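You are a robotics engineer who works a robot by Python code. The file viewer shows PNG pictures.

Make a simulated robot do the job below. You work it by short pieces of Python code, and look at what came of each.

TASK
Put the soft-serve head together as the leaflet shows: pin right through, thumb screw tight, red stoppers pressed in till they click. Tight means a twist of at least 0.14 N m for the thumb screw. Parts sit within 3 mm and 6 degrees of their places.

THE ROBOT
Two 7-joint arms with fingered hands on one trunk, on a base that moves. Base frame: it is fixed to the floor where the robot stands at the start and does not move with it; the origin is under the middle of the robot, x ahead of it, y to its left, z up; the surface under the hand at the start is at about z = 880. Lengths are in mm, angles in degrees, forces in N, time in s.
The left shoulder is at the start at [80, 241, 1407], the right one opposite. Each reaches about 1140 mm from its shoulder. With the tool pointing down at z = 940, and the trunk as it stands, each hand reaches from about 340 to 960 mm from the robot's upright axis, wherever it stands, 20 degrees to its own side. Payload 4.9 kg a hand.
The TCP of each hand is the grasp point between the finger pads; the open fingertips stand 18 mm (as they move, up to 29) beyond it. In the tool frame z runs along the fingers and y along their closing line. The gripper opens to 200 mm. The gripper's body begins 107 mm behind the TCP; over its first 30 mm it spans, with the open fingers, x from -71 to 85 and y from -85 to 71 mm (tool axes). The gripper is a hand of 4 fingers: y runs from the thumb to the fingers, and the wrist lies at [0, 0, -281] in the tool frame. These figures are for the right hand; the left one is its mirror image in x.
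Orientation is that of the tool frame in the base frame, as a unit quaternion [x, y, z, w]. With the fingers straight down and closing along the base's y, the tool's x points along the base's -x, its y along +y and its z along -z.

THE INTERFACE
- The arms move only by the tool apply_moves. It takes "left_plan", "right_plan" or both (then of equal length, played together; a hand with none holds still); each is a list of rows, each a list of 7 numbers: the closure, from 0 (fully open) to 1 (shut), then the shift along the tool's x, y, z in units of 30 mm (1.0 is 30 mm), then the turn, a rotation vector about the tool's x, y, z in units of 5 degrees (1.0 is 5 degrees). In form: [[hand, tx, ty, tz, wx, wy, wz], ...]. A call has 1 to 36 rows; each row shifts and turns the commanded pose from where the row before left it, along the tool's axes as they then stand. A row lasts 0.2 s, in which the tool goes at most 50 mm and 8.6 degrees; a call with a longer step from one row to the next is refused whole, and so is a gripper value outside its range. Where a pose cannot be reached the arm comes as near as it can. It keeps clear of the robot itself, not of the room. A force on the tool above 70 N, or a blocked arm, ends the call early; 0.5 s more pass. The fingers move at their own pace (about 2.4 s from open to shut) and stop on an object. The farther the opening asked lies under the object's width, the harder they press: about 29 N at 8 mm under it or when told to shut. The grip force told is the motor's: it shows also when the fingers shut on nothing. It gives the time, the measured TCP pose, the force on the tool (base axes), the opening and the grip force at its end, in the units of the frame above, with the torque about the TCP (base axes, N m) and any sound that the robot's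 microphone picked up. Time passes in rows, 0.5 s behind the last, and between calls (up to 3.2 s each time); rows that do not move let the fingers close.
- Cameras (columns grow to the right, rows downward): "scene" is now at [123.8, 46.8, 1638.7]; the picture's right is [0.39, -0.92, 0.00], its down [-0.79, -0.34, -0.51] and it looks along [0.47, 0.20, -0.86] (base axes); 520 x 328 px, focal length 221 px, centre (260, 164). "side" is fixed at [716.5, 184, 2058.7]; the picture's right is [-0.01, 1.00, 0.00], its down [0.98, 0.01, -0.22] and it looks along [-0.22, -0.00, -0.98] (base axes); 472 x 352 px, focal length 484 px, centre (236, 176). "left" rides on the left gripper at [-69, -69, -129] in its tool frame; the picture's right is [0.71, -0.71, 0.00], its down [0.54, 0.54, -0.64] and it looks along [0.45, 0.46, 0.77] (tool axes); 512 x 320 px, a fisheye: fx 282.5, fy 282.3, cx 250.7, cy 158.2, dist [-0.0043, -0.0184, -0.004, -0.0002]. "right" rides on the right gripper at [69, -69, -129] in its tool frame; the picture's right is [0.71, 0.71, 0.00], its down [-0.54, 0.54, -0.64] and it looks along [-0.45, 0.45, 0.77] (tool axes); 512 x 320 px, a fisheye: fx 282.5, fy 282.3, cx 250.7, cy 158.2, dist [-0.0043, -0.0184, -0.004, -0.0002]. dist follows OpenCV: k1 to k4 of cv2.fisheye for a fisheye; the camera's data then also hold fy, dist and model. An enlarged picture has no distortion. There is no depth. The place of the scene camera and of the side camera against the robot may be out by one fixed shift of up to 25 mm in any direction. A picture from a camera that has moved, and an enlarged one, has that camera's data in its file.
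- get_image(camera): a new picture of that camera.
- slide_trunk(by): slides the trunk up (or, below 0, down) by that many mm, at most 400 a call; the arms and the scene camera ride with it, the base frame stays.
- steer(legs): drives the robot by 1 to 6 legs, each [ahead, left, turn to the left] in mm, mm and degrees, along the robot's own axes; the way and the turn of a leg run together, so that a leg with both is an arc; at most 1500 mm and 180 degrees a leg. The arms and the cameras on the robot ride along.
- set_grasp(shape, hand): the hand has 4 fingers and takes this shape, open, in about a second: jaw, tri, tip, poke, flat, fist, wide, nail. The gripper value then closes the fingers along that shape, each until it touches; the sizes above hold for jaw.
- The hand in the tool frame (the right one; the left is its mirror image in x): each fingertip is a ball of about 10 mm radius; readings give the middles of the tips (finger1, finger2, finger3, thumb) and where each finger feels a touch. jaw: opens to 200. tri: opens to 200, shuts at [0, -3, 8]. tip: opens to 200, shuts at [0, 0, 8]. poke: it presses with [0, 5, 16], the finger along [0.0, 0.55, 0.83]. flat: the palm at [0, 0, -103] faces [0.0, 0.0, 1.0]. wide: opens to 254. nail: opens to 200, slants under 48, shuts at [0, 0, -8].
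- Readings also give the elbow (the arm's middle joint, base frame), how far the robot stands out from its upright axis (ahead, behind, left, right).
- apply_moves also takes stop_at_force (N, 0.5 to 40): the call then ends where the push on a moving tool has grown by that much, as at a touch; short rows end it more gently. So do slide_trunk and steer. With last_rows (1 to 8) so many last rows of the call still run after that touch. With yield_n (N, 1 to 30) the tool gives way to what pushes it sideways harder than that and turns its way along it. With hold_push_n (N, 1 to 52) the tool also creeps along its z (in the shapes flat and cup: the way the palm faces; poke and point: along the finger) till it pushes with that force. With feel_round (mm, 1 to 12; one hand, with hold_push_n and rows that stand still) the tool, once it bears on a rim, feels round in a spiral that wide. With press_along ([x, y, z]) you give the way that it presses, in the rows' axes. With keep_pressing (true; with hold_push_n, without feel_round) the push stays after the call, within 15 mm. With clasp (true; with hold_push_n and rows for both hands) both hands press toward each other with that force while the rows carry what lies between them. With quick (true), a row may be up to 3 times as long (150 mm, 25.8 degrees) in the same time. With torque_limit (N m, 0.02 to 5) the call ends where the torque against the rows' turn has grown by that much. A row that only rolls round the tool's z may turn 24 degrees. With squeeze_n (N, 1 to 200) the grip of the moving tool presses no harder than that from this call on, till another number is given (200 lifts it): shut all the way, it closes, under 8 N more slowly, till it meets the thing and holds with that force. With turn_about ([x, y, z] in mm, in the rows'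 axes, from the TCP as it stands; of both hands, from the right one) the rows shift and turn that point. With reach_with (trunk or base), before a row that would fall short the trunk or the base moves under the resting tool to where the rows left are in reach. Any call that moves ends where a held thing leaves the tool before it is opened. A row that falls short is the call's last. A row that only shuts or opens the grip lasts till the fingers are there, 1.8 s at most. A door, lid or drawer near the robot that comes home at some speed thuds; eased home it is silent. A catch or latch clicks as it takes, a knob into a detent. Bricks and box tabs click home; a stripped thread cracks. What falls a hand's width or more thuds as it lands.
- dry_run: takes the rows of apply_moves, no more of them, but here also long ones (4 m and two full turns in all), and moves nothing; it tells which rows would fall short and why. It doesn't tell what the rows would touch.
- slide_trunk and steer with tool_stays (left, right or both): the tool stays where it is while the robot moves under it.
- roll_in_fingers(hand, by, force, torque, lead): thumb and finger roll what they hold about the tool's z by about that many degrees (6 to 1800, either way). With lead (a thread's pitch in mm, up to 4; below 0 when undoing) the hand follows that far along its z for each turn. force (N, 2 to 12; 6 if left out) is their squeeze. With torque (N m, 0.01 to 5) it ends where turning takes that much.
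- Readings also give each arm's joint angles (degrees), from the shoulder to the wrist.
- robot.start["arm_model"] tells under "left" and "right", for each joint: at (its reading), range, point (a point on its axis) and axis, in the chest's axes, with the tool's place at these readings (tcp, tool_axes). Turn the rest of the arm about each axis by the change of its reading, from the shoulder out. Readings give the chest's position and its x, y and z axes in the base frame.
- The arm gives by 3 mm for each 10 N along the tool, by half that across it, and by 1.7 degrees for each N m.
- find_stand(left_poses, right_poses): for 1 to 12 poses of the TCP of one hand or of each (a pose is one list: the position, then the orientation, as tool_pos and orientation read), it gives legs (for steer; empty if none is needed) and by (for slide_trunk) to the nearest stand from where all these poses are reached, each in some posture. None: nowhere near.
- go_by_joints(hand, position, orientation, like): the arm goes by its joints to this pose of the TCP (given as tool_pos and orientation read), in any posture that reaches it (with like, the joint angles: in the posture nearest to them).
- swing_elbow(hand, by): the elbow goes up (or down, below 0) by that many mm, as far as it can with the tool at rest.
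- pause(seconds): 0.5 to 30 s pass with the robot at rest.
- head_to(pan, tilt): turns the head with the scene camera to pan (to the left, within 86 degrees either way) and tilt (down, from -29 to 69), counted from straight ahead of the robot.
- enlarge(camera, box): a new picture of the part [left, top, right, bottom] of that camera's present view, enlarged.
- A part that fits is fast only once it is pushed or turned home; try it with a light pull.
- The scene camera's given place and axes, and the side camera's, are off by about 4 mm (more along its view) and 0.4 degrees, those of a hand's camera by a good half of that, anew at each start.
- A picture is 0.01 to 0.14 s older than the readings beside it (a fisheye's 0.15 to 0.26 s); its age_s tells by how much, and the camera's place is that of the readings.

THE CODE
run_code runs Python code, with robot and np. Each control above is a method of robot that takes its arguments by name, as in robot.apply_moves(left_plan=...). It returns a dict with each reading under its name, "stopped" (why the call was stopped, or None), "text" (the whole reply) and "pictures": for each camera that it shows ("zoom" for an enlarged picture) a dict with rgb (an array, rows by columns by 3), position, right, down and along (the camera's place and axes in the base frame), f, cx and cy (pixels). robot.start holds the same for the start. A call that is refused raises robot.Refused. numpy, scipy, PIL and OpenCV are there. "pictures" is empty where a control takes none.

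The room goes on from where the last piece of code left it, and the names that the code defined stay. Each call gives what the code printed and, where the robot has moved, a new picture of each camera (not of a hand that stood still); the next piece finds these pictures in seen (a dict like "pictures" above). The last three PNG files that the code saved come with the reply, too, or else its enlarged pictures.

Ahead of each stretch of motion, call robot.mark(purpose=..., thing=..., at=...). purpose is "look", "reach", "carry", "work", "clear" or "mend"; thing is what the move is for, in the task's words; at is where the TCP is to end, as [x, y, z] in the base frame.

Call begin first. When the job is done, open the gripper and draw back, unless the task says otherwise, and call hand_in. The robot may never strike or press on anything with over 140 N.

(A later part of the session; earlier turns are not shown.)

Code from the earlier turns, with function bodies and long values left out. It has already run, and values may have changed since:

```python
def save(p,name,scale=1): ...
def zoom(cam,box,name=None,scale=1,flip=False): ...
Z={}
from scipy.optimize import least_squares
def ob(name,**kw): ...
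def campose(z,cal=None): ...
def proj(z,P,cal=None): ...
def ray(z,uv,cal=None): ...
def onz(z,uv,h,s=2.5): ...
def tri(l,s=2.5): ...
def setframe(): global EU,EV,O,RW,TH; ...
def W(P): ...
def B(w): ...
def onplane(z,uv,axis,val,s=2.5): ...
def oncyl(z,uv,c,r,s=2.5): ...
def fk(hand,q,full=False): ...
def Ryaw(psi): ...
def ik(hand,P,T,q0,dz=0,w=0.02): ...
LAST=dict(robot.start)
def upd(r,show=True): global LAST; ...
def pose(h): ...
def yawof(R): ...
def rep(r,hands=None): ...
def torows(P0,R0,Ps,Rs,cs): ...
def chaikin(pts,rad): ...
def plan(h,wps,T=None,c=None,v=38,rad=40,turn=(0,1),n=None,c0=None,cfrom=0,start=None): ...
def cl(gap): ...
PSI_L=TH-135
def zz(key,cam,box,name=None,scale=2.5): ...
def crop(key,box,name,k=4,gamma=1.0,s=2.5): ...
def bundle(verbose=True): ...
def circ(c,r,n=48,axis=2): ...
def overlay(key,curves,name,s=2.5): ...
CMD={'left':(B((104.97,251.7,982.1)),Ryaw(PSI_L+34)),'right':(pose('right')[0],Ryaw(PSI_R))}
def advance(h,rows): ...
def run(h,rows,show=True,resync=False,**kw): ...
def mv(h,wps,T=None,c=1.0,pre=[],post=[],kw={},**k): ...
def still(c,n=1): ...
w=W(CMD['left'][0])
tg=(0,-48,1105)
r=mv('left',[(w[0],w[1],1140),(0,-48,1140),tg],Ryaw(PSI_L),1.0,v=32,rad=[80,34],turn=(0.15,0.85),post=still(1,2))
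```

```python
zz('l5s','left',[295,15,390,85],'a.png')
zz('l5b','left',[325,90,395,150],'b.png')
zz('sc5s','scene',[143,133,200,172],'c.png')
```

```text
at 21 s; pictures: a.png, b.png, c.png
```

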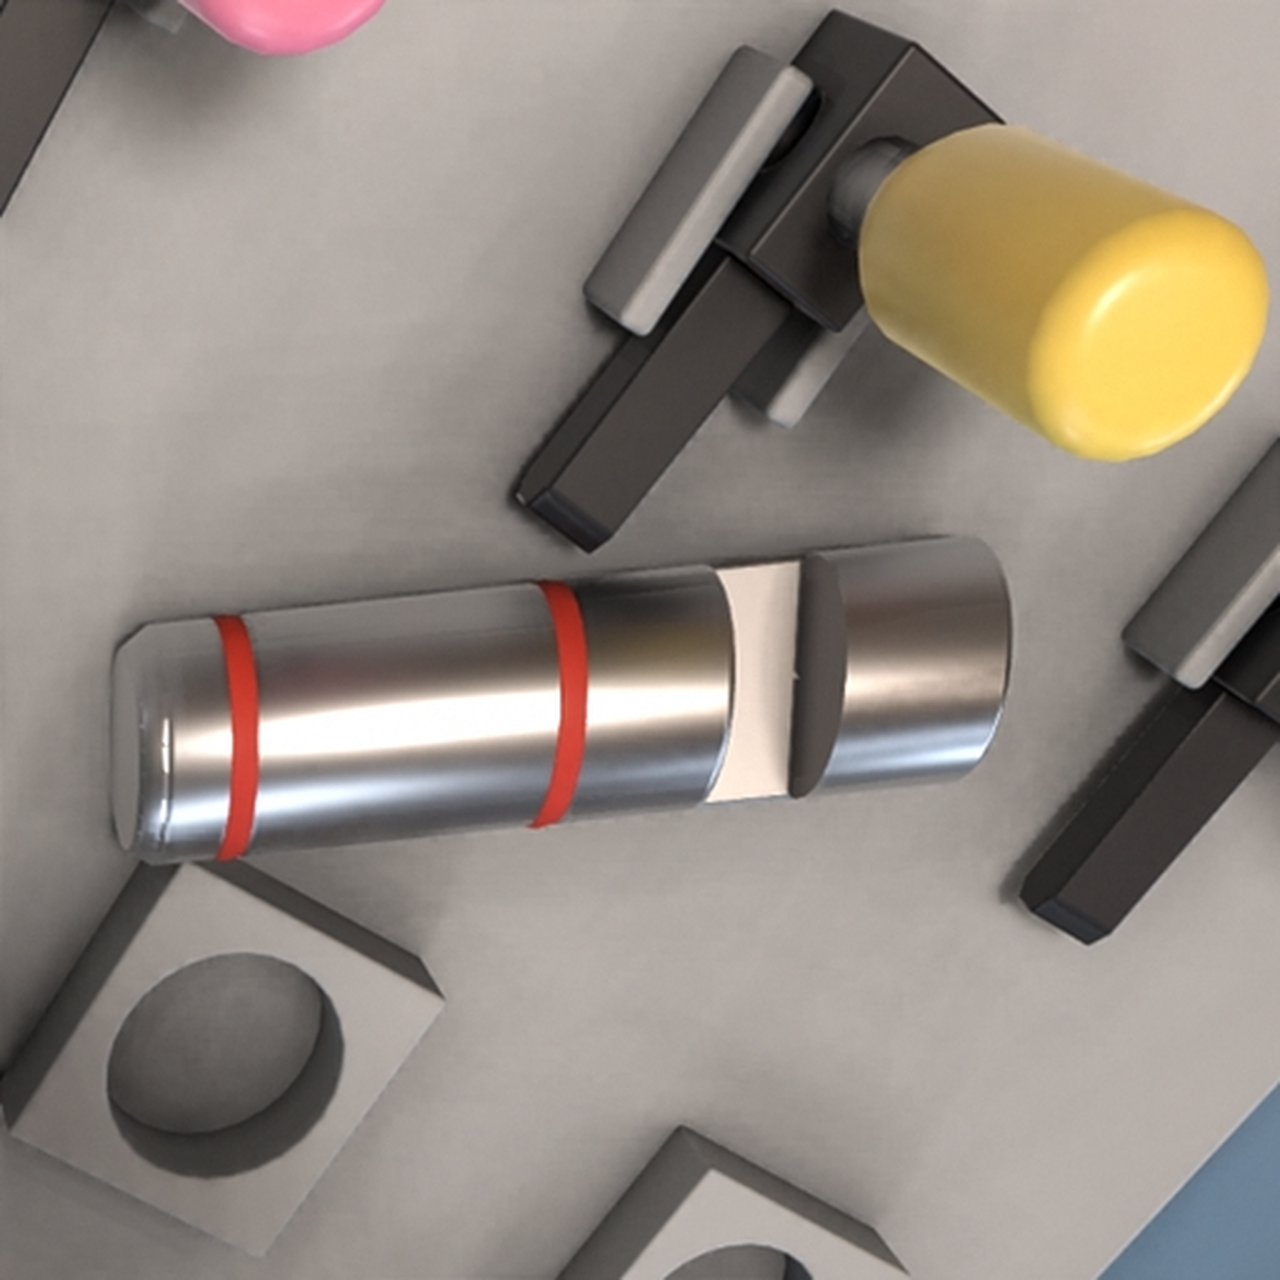

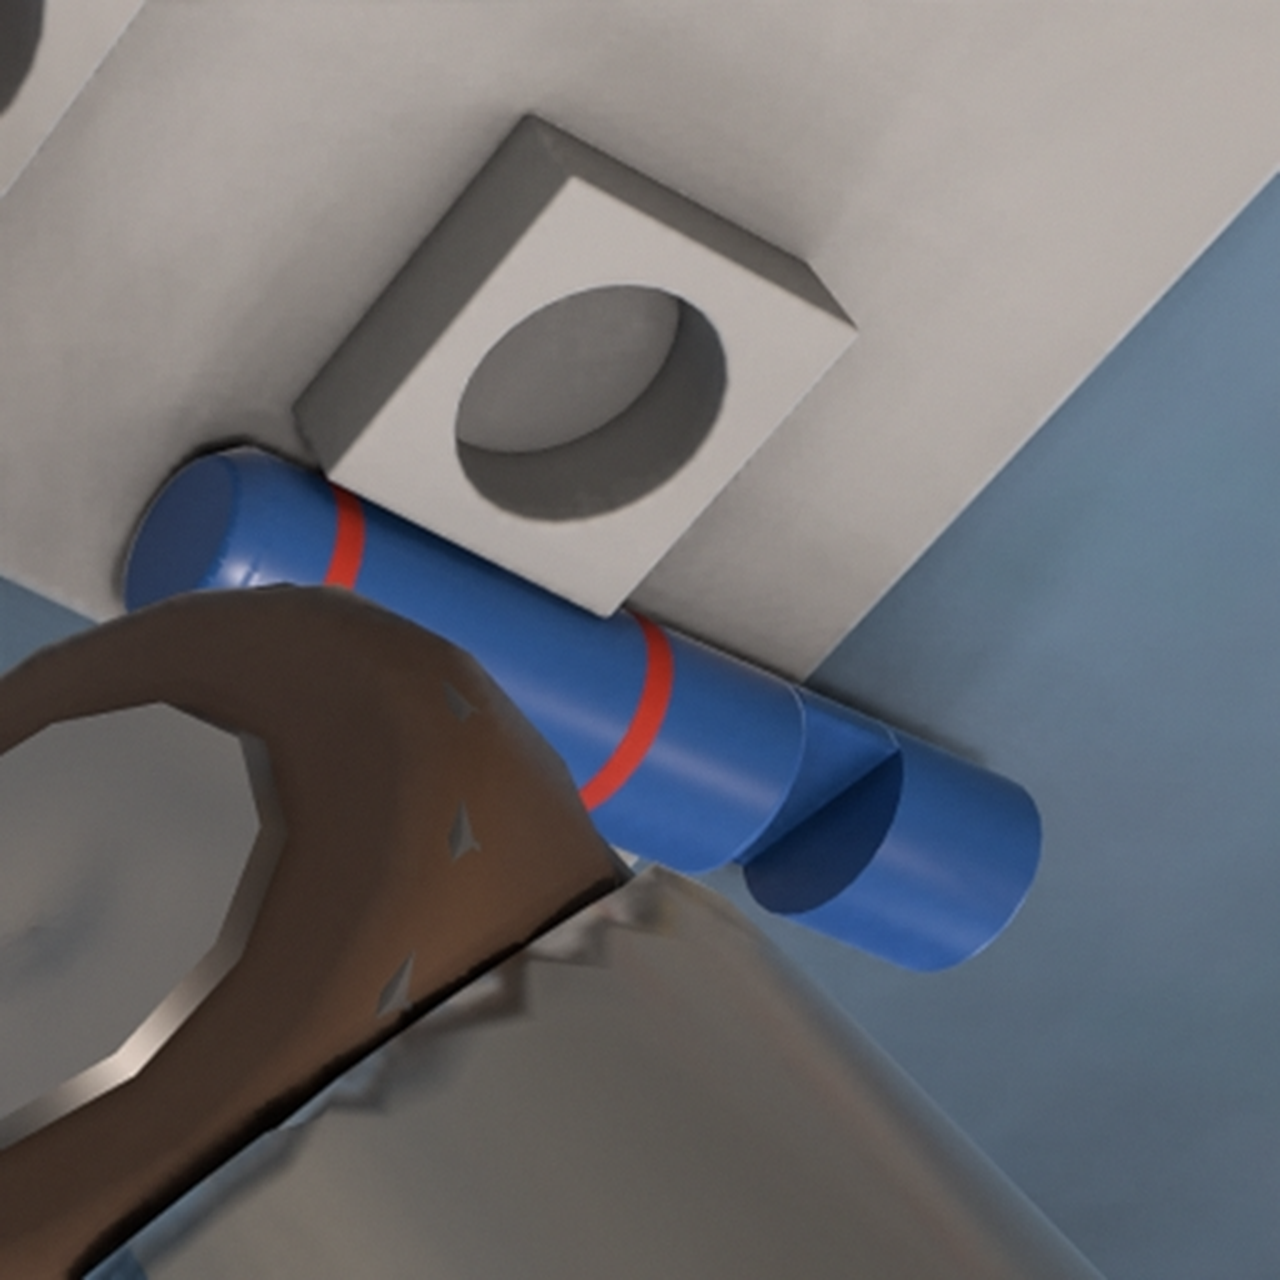

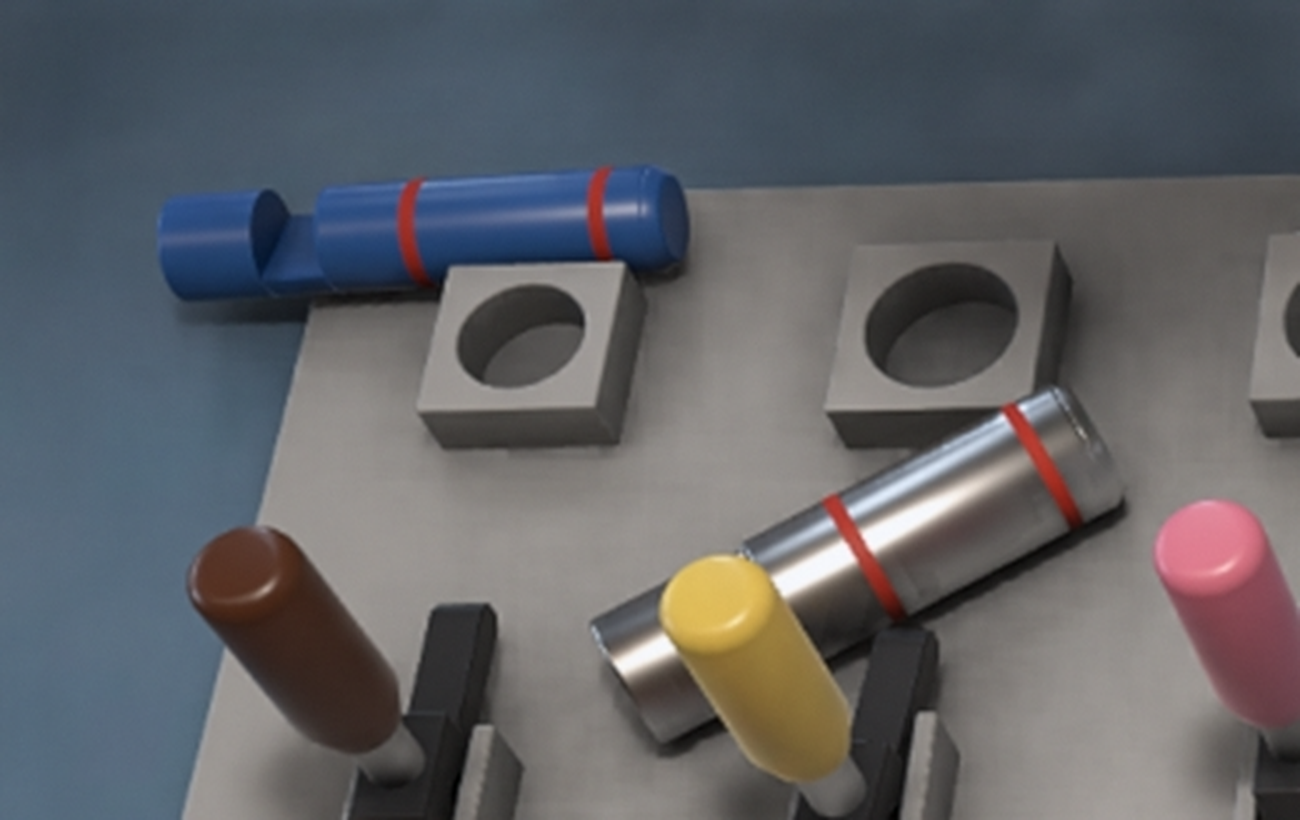

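```python
def T2(*l): return W(tri(list(l)))
print('S2 bottom',T2(('sc5b',(898,437)),('sd5',(309,542))),'ring1',T2(('sc5b',(845,437)),('sd5',(345,520))),'head end',T2(('sc5b',(464,445)),('sd5',(695,362))))
for zc in [885,890,895]:
    print(zc,onplane(Z['sd5'],(309,542),2,zc),onplane(Z['sd5'],(693,362),2,zc),onplane(Z['sc5b'],(898,437),2,zc),onplane(Z['sc5b'],(466,445),2,zc))
print('box corner bottom',T2(('sc5b',(779,421)),('sd5',(467,577))),'top',T2(('sc5w',(941,417)),('sd5',(645,627))))
print('box top left',onplane(Z['sd5w'],(1135,653),2,1030),onplane(Z['sc5w'],(507,425),2,1030))
print('table edge',[onplane(Z['sd5'],p,2,882) for p in [(0,607),(1180,50)]],[onplane(Z['sc5b'],p,2,882) for p in [(420,488),(1290,470)]])
for zc in [882,875]: print('counter edge',[onplane(Z['sd5'],p,2,zc) for p in [(0,665),(1180,103)]])
print('pole',onplane(Z['sc5w'],(527,580),2,890),'table left back corner',onplane(Z['sc5w'],(481,552),2,882))
print('table front',onplane(Z['sd0'],(200,145),2,882,1),onplane(Z['sc0'],(433,208),2,882,1))
print('S1',onplane(Z['l5s'],(125,745),2,900),onplane(Z['l5s'],(975,655),2,900),onplane(Z['sc5s'],(1095,445),2,900),onplane(Z['sc5s'],(628,680),2,900))
print('blue',onplane(Z['l5b'],(180,535),2,897.5),onplane(Z['l5b'],(985,875),2,897.5),onplane(Z['sc5s'],(672,218),2,897.5),onplane(Z['sc5s'],(178,247),2,897.5))
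print('socket M corners',[onplane(Z['l5s'],p,2,901) for p in [(185,862),(445,998),(10,1130)]])
print('socket B corners',[onplane(Z['l5b'],p,2,901) for p in [(572,176),(857,328),(612,615),(330,478)]],T2(('l5b',(572,176)),('sc5s',(598,408))),T2(('l5b',(528,114)),('sc5s',(619,444))))
print('yellow',T2(('l5s',(1155,340)),('sc5s',(715,597))),'tongue',onplane(Z['l5s'],(605,540),2,904),onplane(Z['l5s'],(530,490),2,904))
print('black plate',onplane(Z['sc5b'],(1030,333),2,878),onplane(Z['sd5w'],(726,850),2,882))
print('leaflet',onplane(Z['sd5w'],(388,433),2,884),onplane(Z['sd5w'],(521,735),2,884))
```

```text
S2 bottom [373.67 155.5  880.28] ring1 [372.69 165.78 881.28] head end [374.38 250.37 880.04]
885 [372.85 153.98 885.  ] [373.36 247.75 885.  ] [368.9  155.44 885.  ] [369.43 249.48 885.  ]
890 [372.04 153.03 890.  ] [372.54 246.39 890.  ] [363.69 154.72 890.  ] [364.22 248.14 890.  ]
895 [371.22 152.07 895.  ] [371.73 245.03 895.  ] [358.48 154.   895.  ] [359.01 246.8  895.  ]
box corner bottom [397.03 185.91 863.76] top [396.87 186.97 990.46]
box top left [ 389.3   340.87 1030.  ] [ 348.52  524.3  1030.  ]
table edge [array([358.13,  87.25, 882.  ]), array([358.64, 378.63, 882.  ])] [array([359.85, 259.25, 882.  ]), array([359.32,  70.07, 882.  ])]
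counter edge [array([368.89,  81.89, 882.  ]), array([368.69, 372.98, 882.  ])]
counter edge [array([370.01,  82.8 , 875.  ]), array([369.8 , 375.63, 875.  ])]
pole [316.88 564.75 890.  ] table left back corner [360.86 620.64 882.  ]
table front [-168.75  -16.38  882.  ] [-166.41 -578.68  882.  ]
S1 [ 79.42 300.15 900.  ] [ 27.17 381.55 900.  ] [ 78.17 298.58 900.  ] [ 28.98 378.06 900.  ]
blue [135.75 390.55 897.5 ] [130.5  488.38 897.5 ] [135.99 388.85 897.5 ] [132.04 484.04 897.5 ]
socket M corners [array([ 87.36, 313.97, 901.  ]), array([ 86.81, 352.32, 901.  ]), array([125.58, 313.8 , 901.  ])]
socket B corners [array([ 89.51, 396.82, 901.  ]), array([ 89.34, 430.23, 901.  ]), array([122.84, 431.08, 901.  ]), array([123.27, 397.27, 901.  ])] [ 88.69 394.41 902.56] [ 88.88 394.73 889.62]
yellow [ -2.4  332.1  978.56] tongue [ 36.27 333.82 904.  ] [ 35.95 323.09 904.  ]
black plate [407.68 127.98 878.  ] [419.39 127.46 882.  ]
leaflet [120.36  49.74 884.  ] [312.6   46.46 884.  ]
at 21 s; pictures: none, as the robot has not moved
```

```python
robot.mark(purpose='mend',thing='blue valve',at=B((131,474,906)).tolist())
r=upd(robot.set_grasp(shape='tip',hand='left'))
print(r['left_fingertips'])
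zz('sc6','scene',[130,20,260,140],'a.png')
zz('sd6','side',[280,70,472,260],'b.png')
```

```text
t 21.8 stopped: None
left W [  97.07  232.43 1119.6 ] yaw -83.84 zax [ 0.05 -0.11] F [-0.21 -0.45  1.3 ] T [-0.01  0.   -0.03] gap 187.6 grip 0.1
right W [  17.25 -378.76 1200.1 ] yaw 69.64 zax [-0.05 -0.36] F [-0.89 -0.03  0.  ] T [ 0.01 -0.02 -0.02] gap 199.8 grip 0.0
[[-140.2, -0.1, -8.6], [0.2, 100.4, 12.0], [139.5, 0.1, -7.9], [-0.6, -103.8, 10.6]]
at 22 s; pictures: scene, left, side, a.png, b.png
```

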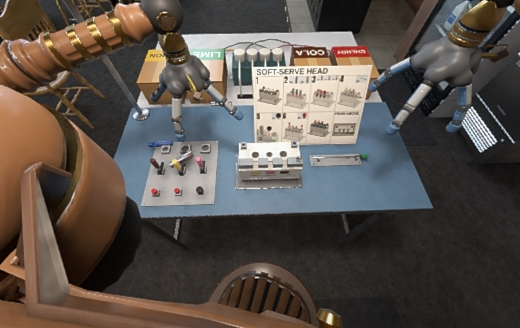

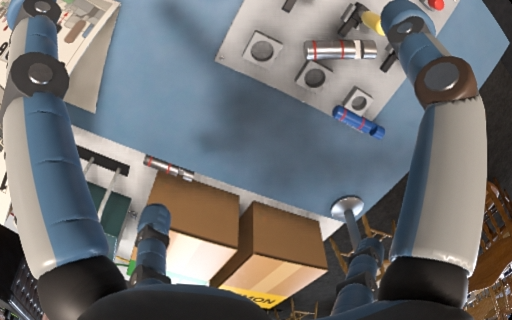

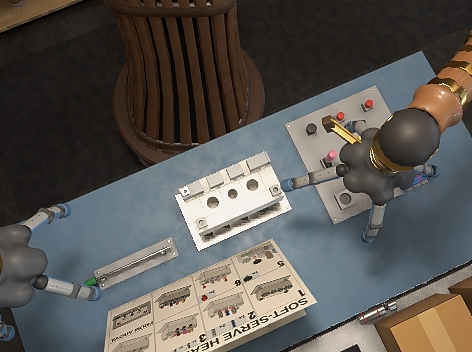

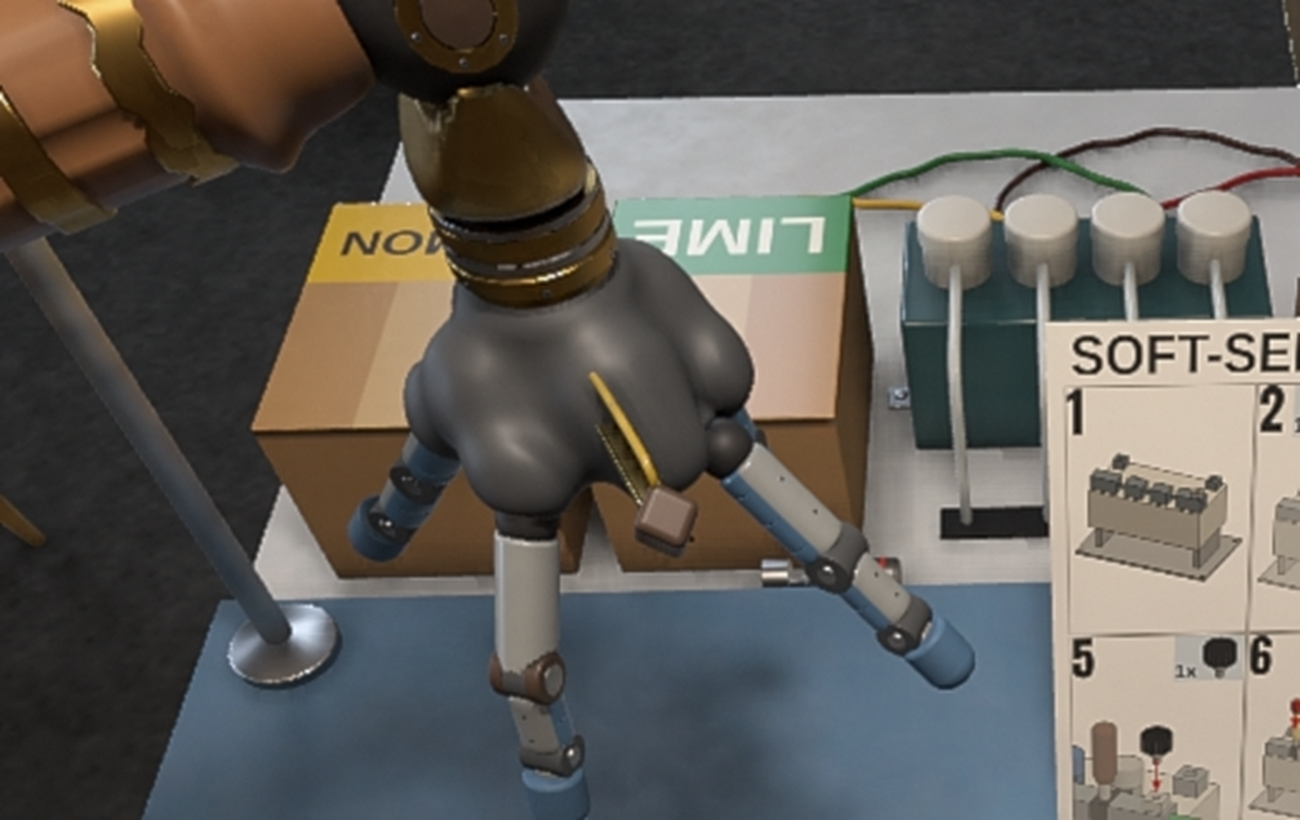

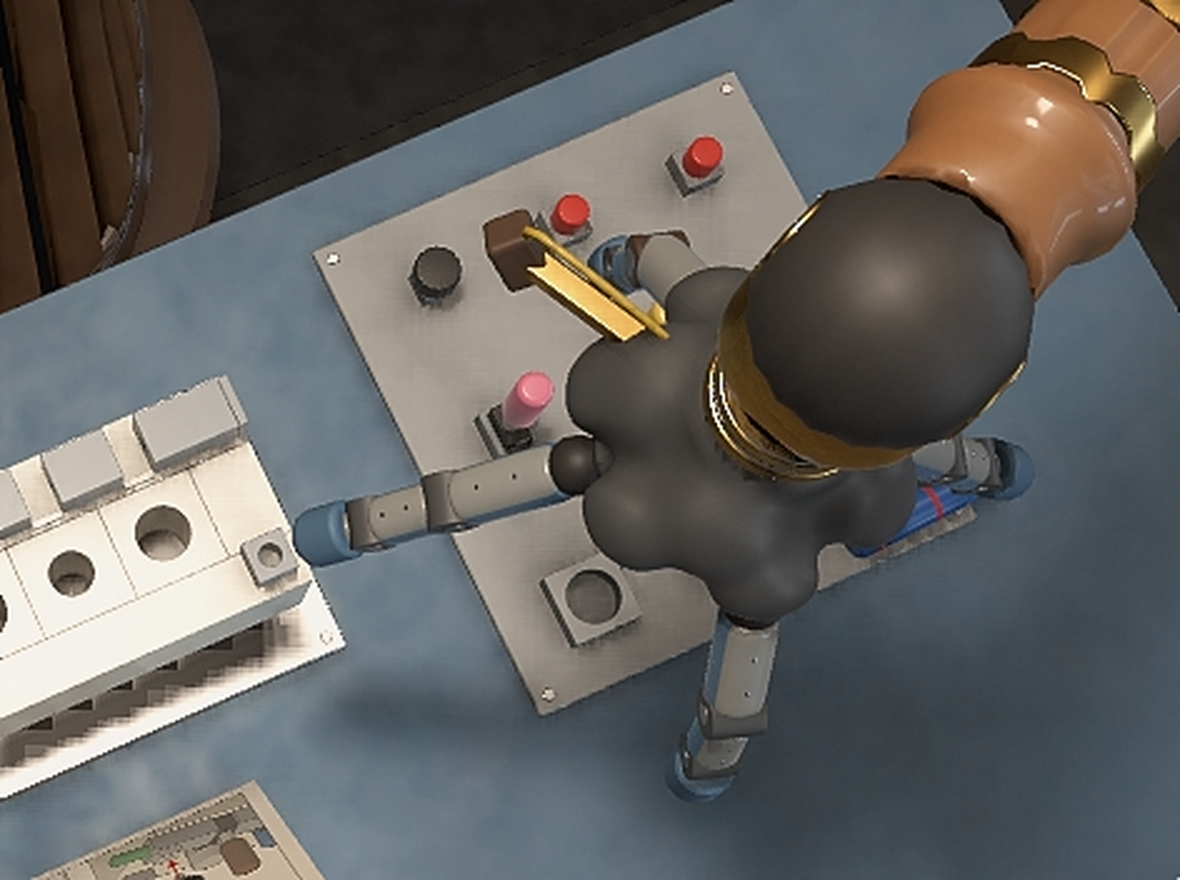

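```python
import cv2
def fish_ray_tool(uv,hand='left'):
    K=np.array([[282.5,0,250.7],[0,282.3,158.2],[0,0,1]]);D=np.array([-0.0043,-0.0184,-0.004,-0.0002])
    n=cv2.fisheye.undistortPoints(np.array([[uv]],float),K,D)[0,0]
    Rc=np.array([[0.7071,-0.7071,0],[0.5425,0.5425,-0.6414],[0.4535,0.4535,0.7672]]).T
    return np.array([-69,-69,-129.]),Rc@np.r_[n,1]
def cap(uv):
    p,d=fish_ray_tool(uv);t=(-12.5-p[0])/d[0];return p+t*d
for nm,l in [('open',[(441,76),(420,22)]),('70',[(400,89),(326,87)]),('46',[(379,100),(307,99)]),('22',[(358,113),(288,110)])]:
    print(nm,[cap(u) for u in l])
zz('l6s2','left',[135,135,215,200],'a.png')
zz('l6b','left',[325,90,395,150],'b.png')
print(LAST['left_fingertips'])
```

```text
open [array([-12.5 , -91.34, -62.53]), array([ -12.5 , -105.19,  -29.55])]
70 [array([-12.5, -78.5, -55.5]), array([-12.5 , -56.49, -24.74])]
46 [array([-12.5 , -70.71, -53.52]), array([-12.5 , -46.55, -22.72])]
22 [array([-12.5 , -62.37, -52.42]), array([-12.5 , -36.1 , -19.73])]
[[-140.2, -0.1, -8.6], [0.2, 100.4, 12.0], [139.5, 0.1, -7.9], [-0.6, -103.8, 10.6]]
at 22 s; pictures: a.png, b.png
```

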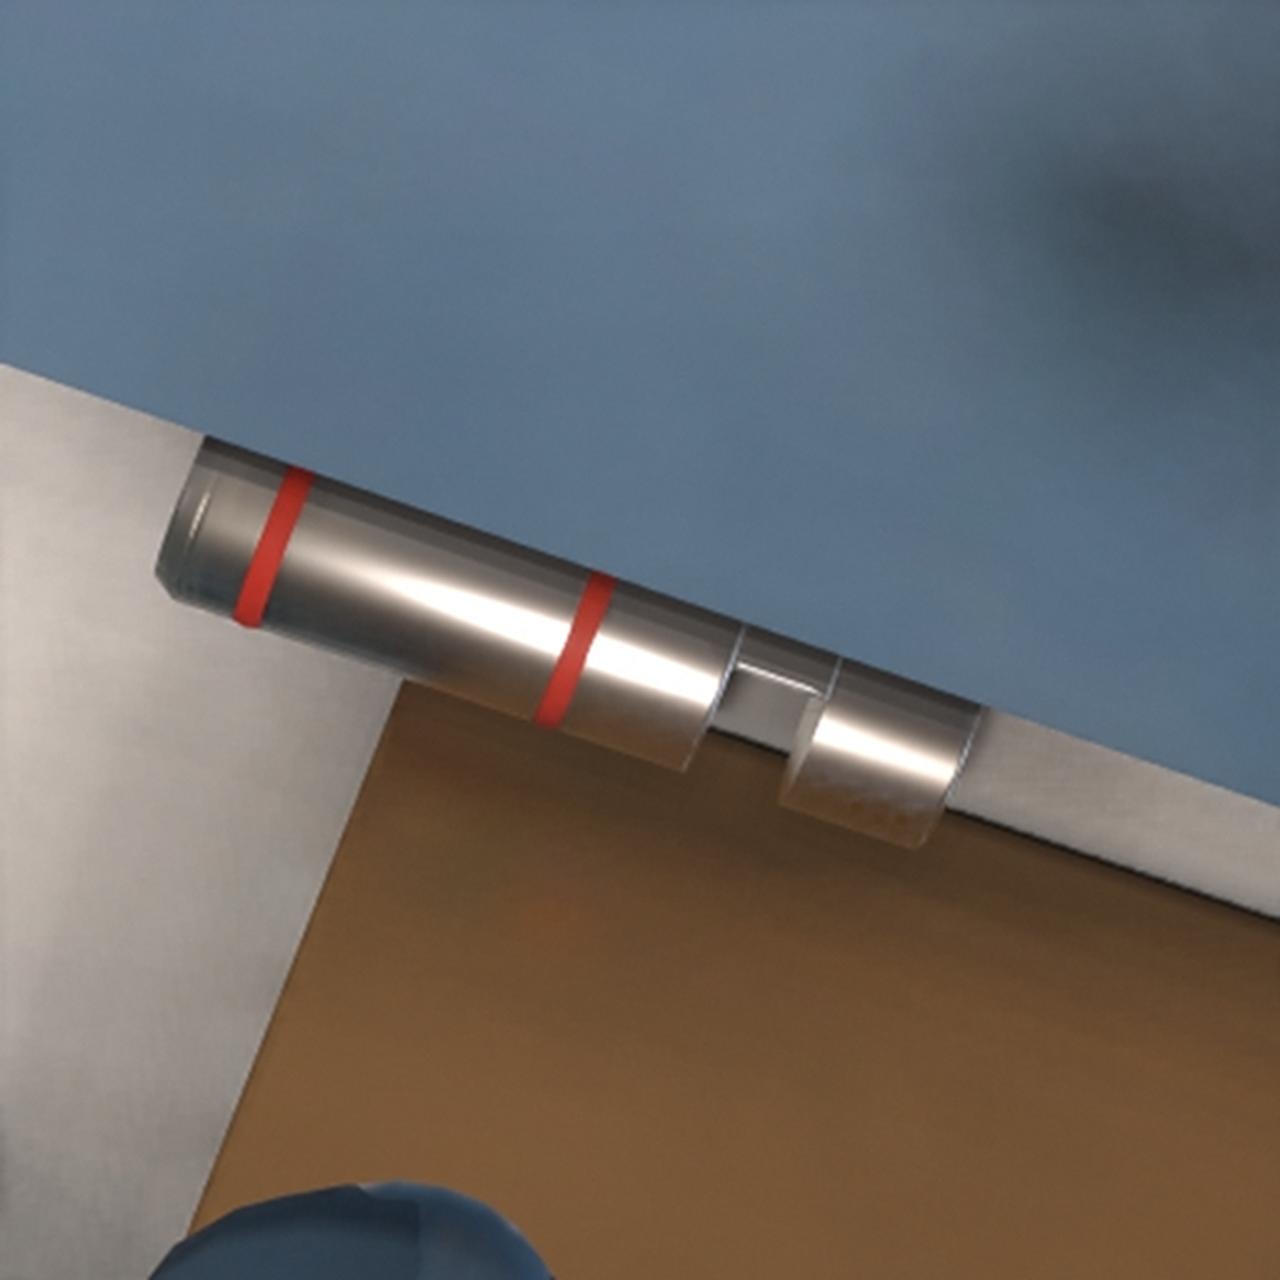

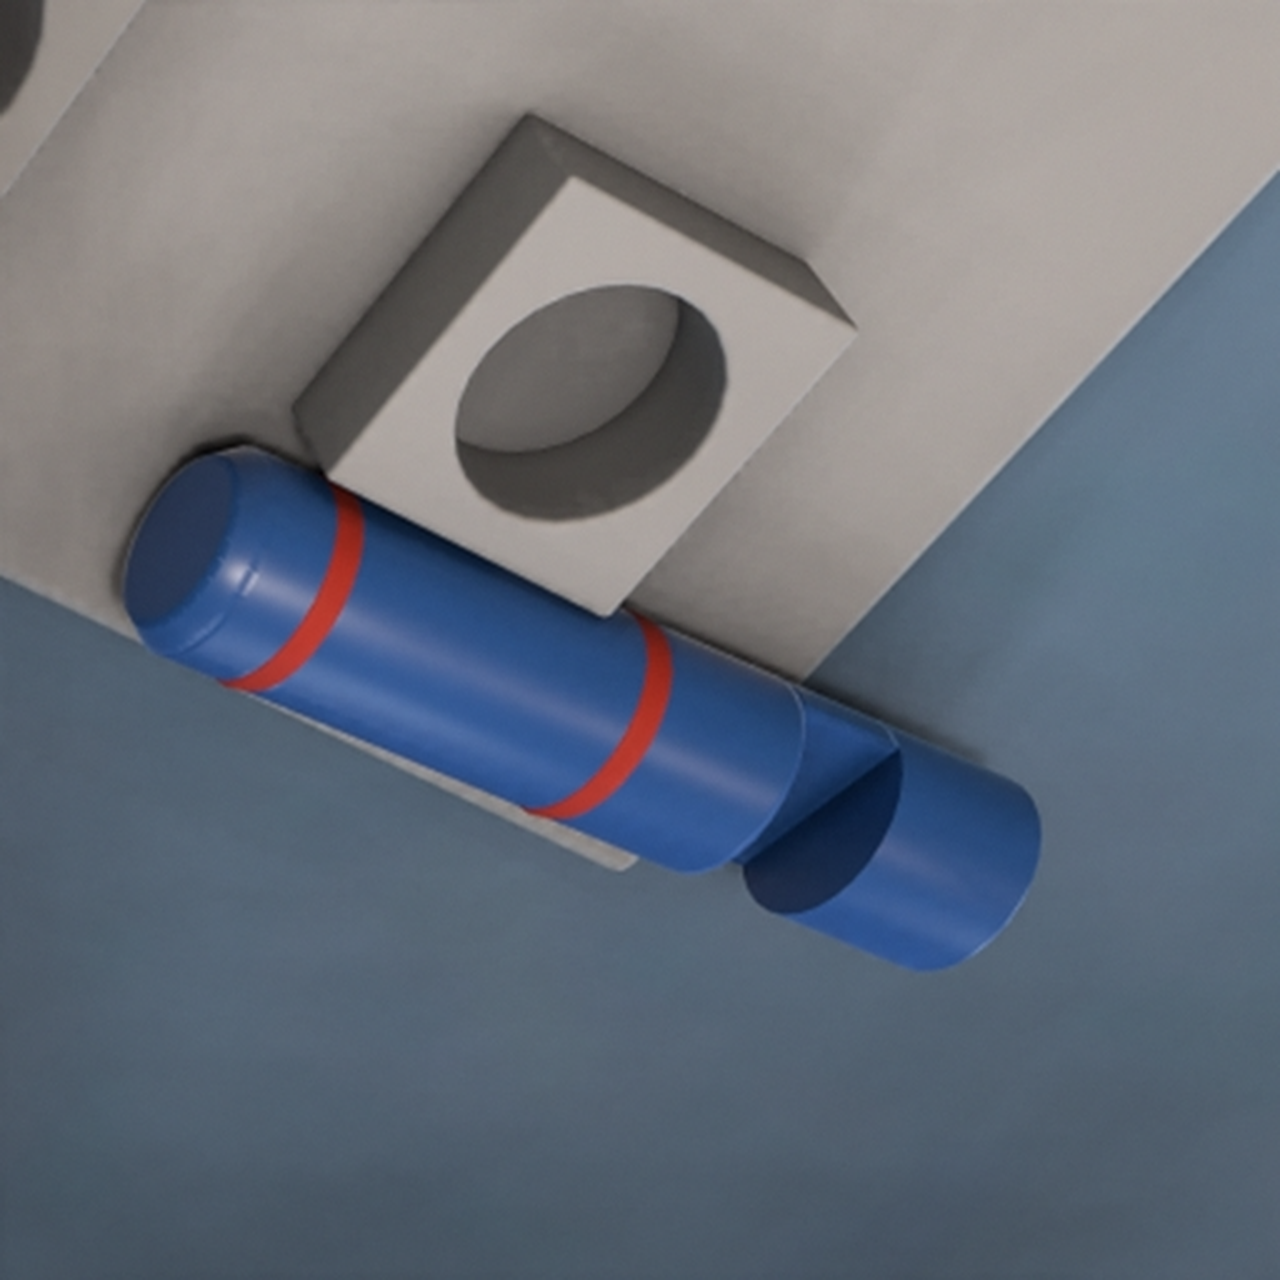

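```python
CMD['left']=pose('left')[0],Ryaw(yawof(pose('left')[1]))
psiB=TH+2.7-90
robot.mark(purpose='mend',thing='blue valve',at=B((131.8,473,906)).tolist())
r=mv('left',[(131.8,473,1060),(131.8,473,935)],Ryaw(psiB),cl(46),v=34,rad=90,turn=(0,0.7))
print(r['left_fingertips'],r['left_joint angles'])
zz('l7','left',[150,20,330,200],'a.png')
zz('sc7','scene',[135,115,195,160],'b.png')
```

```text
t 26.2 stopped: None
left W [133.37 473.72 934.  ] yaw -62.93 zax [ 0.07 -0.51] F [-0.39  0.84 -0.3 ] T [-0.02  0.01  0.01] gap 44.8 grip 0.1
left joints allow a turn about the tool's z of: [200.0, -160.0]
cmd [131.8 473.  935. ]
[[-146.6, 0.0, -12.4], [0.2, 32.0, 7.9], [146.0, 0.4, -13.0], [0.1, -31.7, 8.2]] [103.9, 72.3, -99.9, 107.1, 69.9, -85.5, 32.4]
at 26 s; pictures: scene, left, side, a.png, b.png
```

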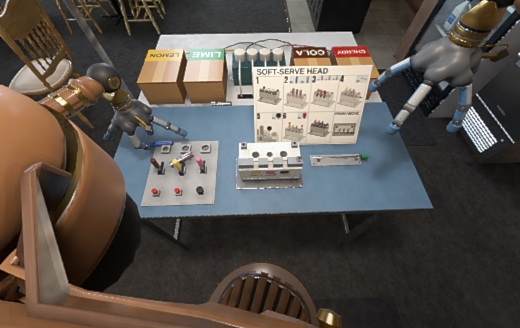

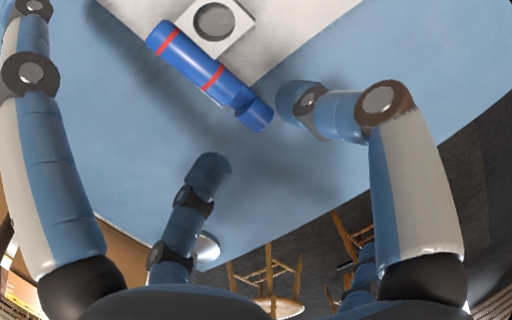

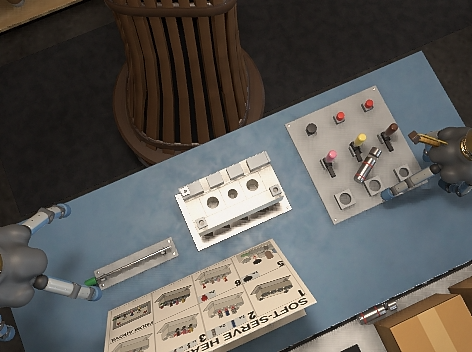

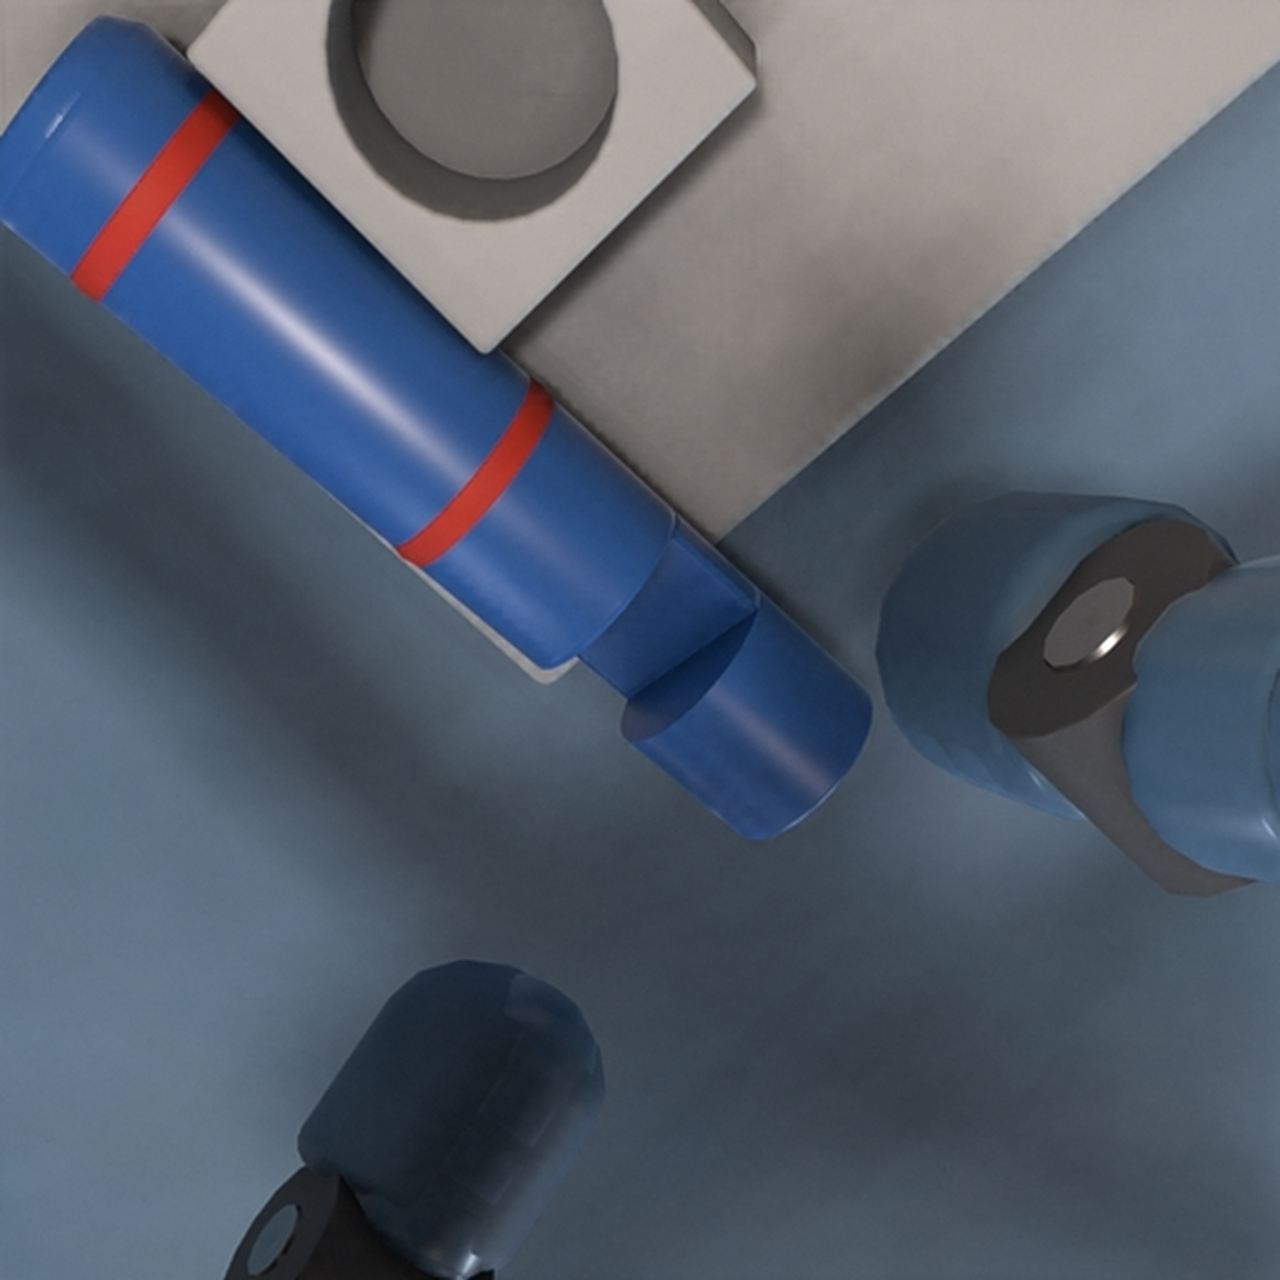

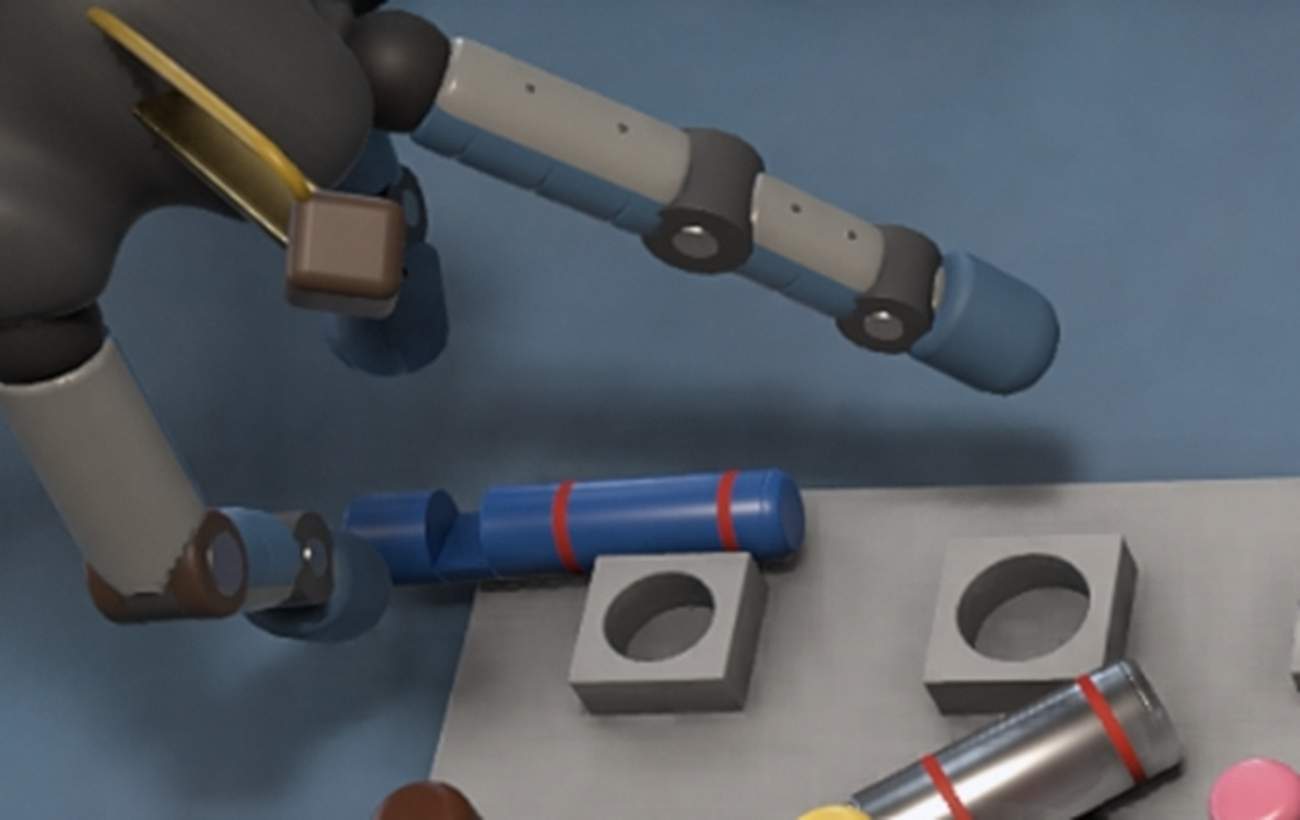

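```python
def rayW(key,uv,s=2.5):
    p,d=ray(Z[key],np.array(uv)/s);return W(p),d@RW
def fitcyl(sil,p0,d0,r,extra=None):
    p0=np.array(p0,float);d0=np.array(d0,float)/np.linalg.norm(d0)
    e1=np.cross(d0,[0.3,0.5,0.8]);e1/=np.linalg.norm(e1);e2=np.cross(d0,e1)
    rays=[rayW(k,uv) for k,l in sil.items() for uv in l]
    def get(x):
        d=d0+x[2]*e1+x[3]*e2;return p0+x[0]*e1+x[1]*e2,d/np.linalg.norm(d)
    def f(x):
        p,d=get(x);o=[]
        for a,b in rays:
            n=np.cross(b,d);n/=np.linalg.norm(n);o.append(abs((a-p)@n)-r)
        return np.r_[o,extra(p,d) if extra else [],x[:2]*0.002,x[2:]*0.02]
    s=least_squares(f,np.zeros(4));print('res',s.fun[:len(rays)]);return get(s.x)
def onvalve(key,uv,p,d,r):
    a,b=rayW(key,uv);M=np.eye(3)-np.outer(d,d);A=M@(a-p);Bv=M@b
    qa,qb,qc=Bv@Bv,2*A@Bv,A@A-r*r;t=(-qb-np.sqrt(max(qb*qb-4*qa*qc,0)))/2/qa;q=a+b*t
    return (q-p)@d,M@(q-p)
p,d=fitcyl({'l7':[(556,402),(676,517),(790,626),(860,693),(10,229),(110,310),(390,541),(530,657),(640,747),(740,828)],'sc7':[(500,486),(700,472),(600,479),(500,576)]},(132,473,897.5),(-0.05,1,0),10)
print(p,d)
print('top',onvalve('l7',(835,787),p,d,10),'notch',onvalve('l7',(757,603),p,d,10),onvalve('l7',(677,525),p,d,10),onvalve('l7',(700,693),p,d,10))
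print('socket',onplane(Z['l7'],(486,352),2,902),onplane(Z['l7'],(755,83),2,902))
print(W(Z['l7']['position']),W(pose('left')[0]+pose('left')[1]@[-69,-69,-129]))
```

```text
res [ 0.77  0.41  0.04 -0.2   0.3   0.21  0.26  0.33  0.29  0.18 -0.11 -0.12 -0.11  0.23]
[133.04 473.05 896.87] [-0.05  1.   -0.01]
top (np.float64(12.874292429305568), array([-3.98, -0.1 ,  9.18])) notch (np.float64(-4.895713848739543), array([-9.99, -0.49, -0.18])) (np.float64(-16.40064209152294), array([-9.83, -0.5 , -1.77])) (np.float64(-5.643859099826315), array([-2.29, -0.01,  9.74]))
socket [123.16 429.77 902.  ] [ 89.77 429.66 902.  ]
[  66.47  402.46 1064.9 ] [  67.36  402.86 1063.56]
at 26 s; pictures: none, as the robot has not moved
```

```python
r=mv('left',[(131.8,474.5,905)],None,cl(40),v=12,post=still(cl(40),1))
r=run('left',still(1,2),squeeze_n=12)
print(r['left_fingertips'])
zz('l8','left',[150,20,330,200],'a.png',2)
r=mv('left',[(131.8,473.5,917)],None,1,v=6,post=still(1,6))
print(r['left_fingertips'])
zz('l9','left',[150,20,330,200],'b.png',2)
zz('sc9','scene',[135,120,195,160],'c.png',2)
```

```text
t 27.6 stopped: None
left W [132.54 474.54 904.7 ] yaw -62.93 zax [ 0.07 -0.51] F [ 0.32 -0.26  0.2 ] T [ 0.   -0.01  0.02] gap 41.0 grip 0.2
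left joints allow a turn about the tool's z of: [210.0, -160.0]
cmd [131.8 474.5 905. ]
t 29.5 stopped: None
left W [132.4  474.49 904.7 ] yaw -62.93 zax [ 0.07 -0.51] F [-0.36  0.17 -0.6 ] T [ 0.   -0.01  0.01] gap 17.6 grip 12.1
left_mean force: [-0.29, -0.07, 0.09]
left_touch: [-, [0.2, 9.2, 7.3], -, [-0.7, -10.1, 8.0]]
right_mean force: [-0.05, 0.04, -0.15]
left joints allow a turn about the tool's z of: [210.0, -160.0]
cmd [131.8 474.5 905. ]
[[-129.7, 0.0, -1.0], [0.3, 16.6, 7.5], [129.7, 0.1, -2.3], [-0.3, -16.6, 8.6]]
t 31.4 stopped: None
left W [131.39 473.96 916.7 ] yaw -63.03 zax [ 0.   -0.41] F [-0.56 -0.74 -1.  ] T [-0.01  0.   -0.02] gap 17.6 grip 12.1
left_mean force: [-0.01, -0.05, -0.37]
left_touch: [-, [-0.8, 11.0, 7.5], -, [0.1, -10.0, 7.9]]
right_mean force: [0.17, -0.18, 0.1]
left joints allow a turn about the tool's z of: [200.0, -160.0]
cmd [131.8 473.5 917. ]
[[-117.4, 0.5, 6.6], [0.3, 16.6, 7.5], [115.1, 0.0, 5.8], [-0.3, -16.6, 8.6]]
at 31 s; pictures: scene, left, side, a.png, b.png, c.png
```

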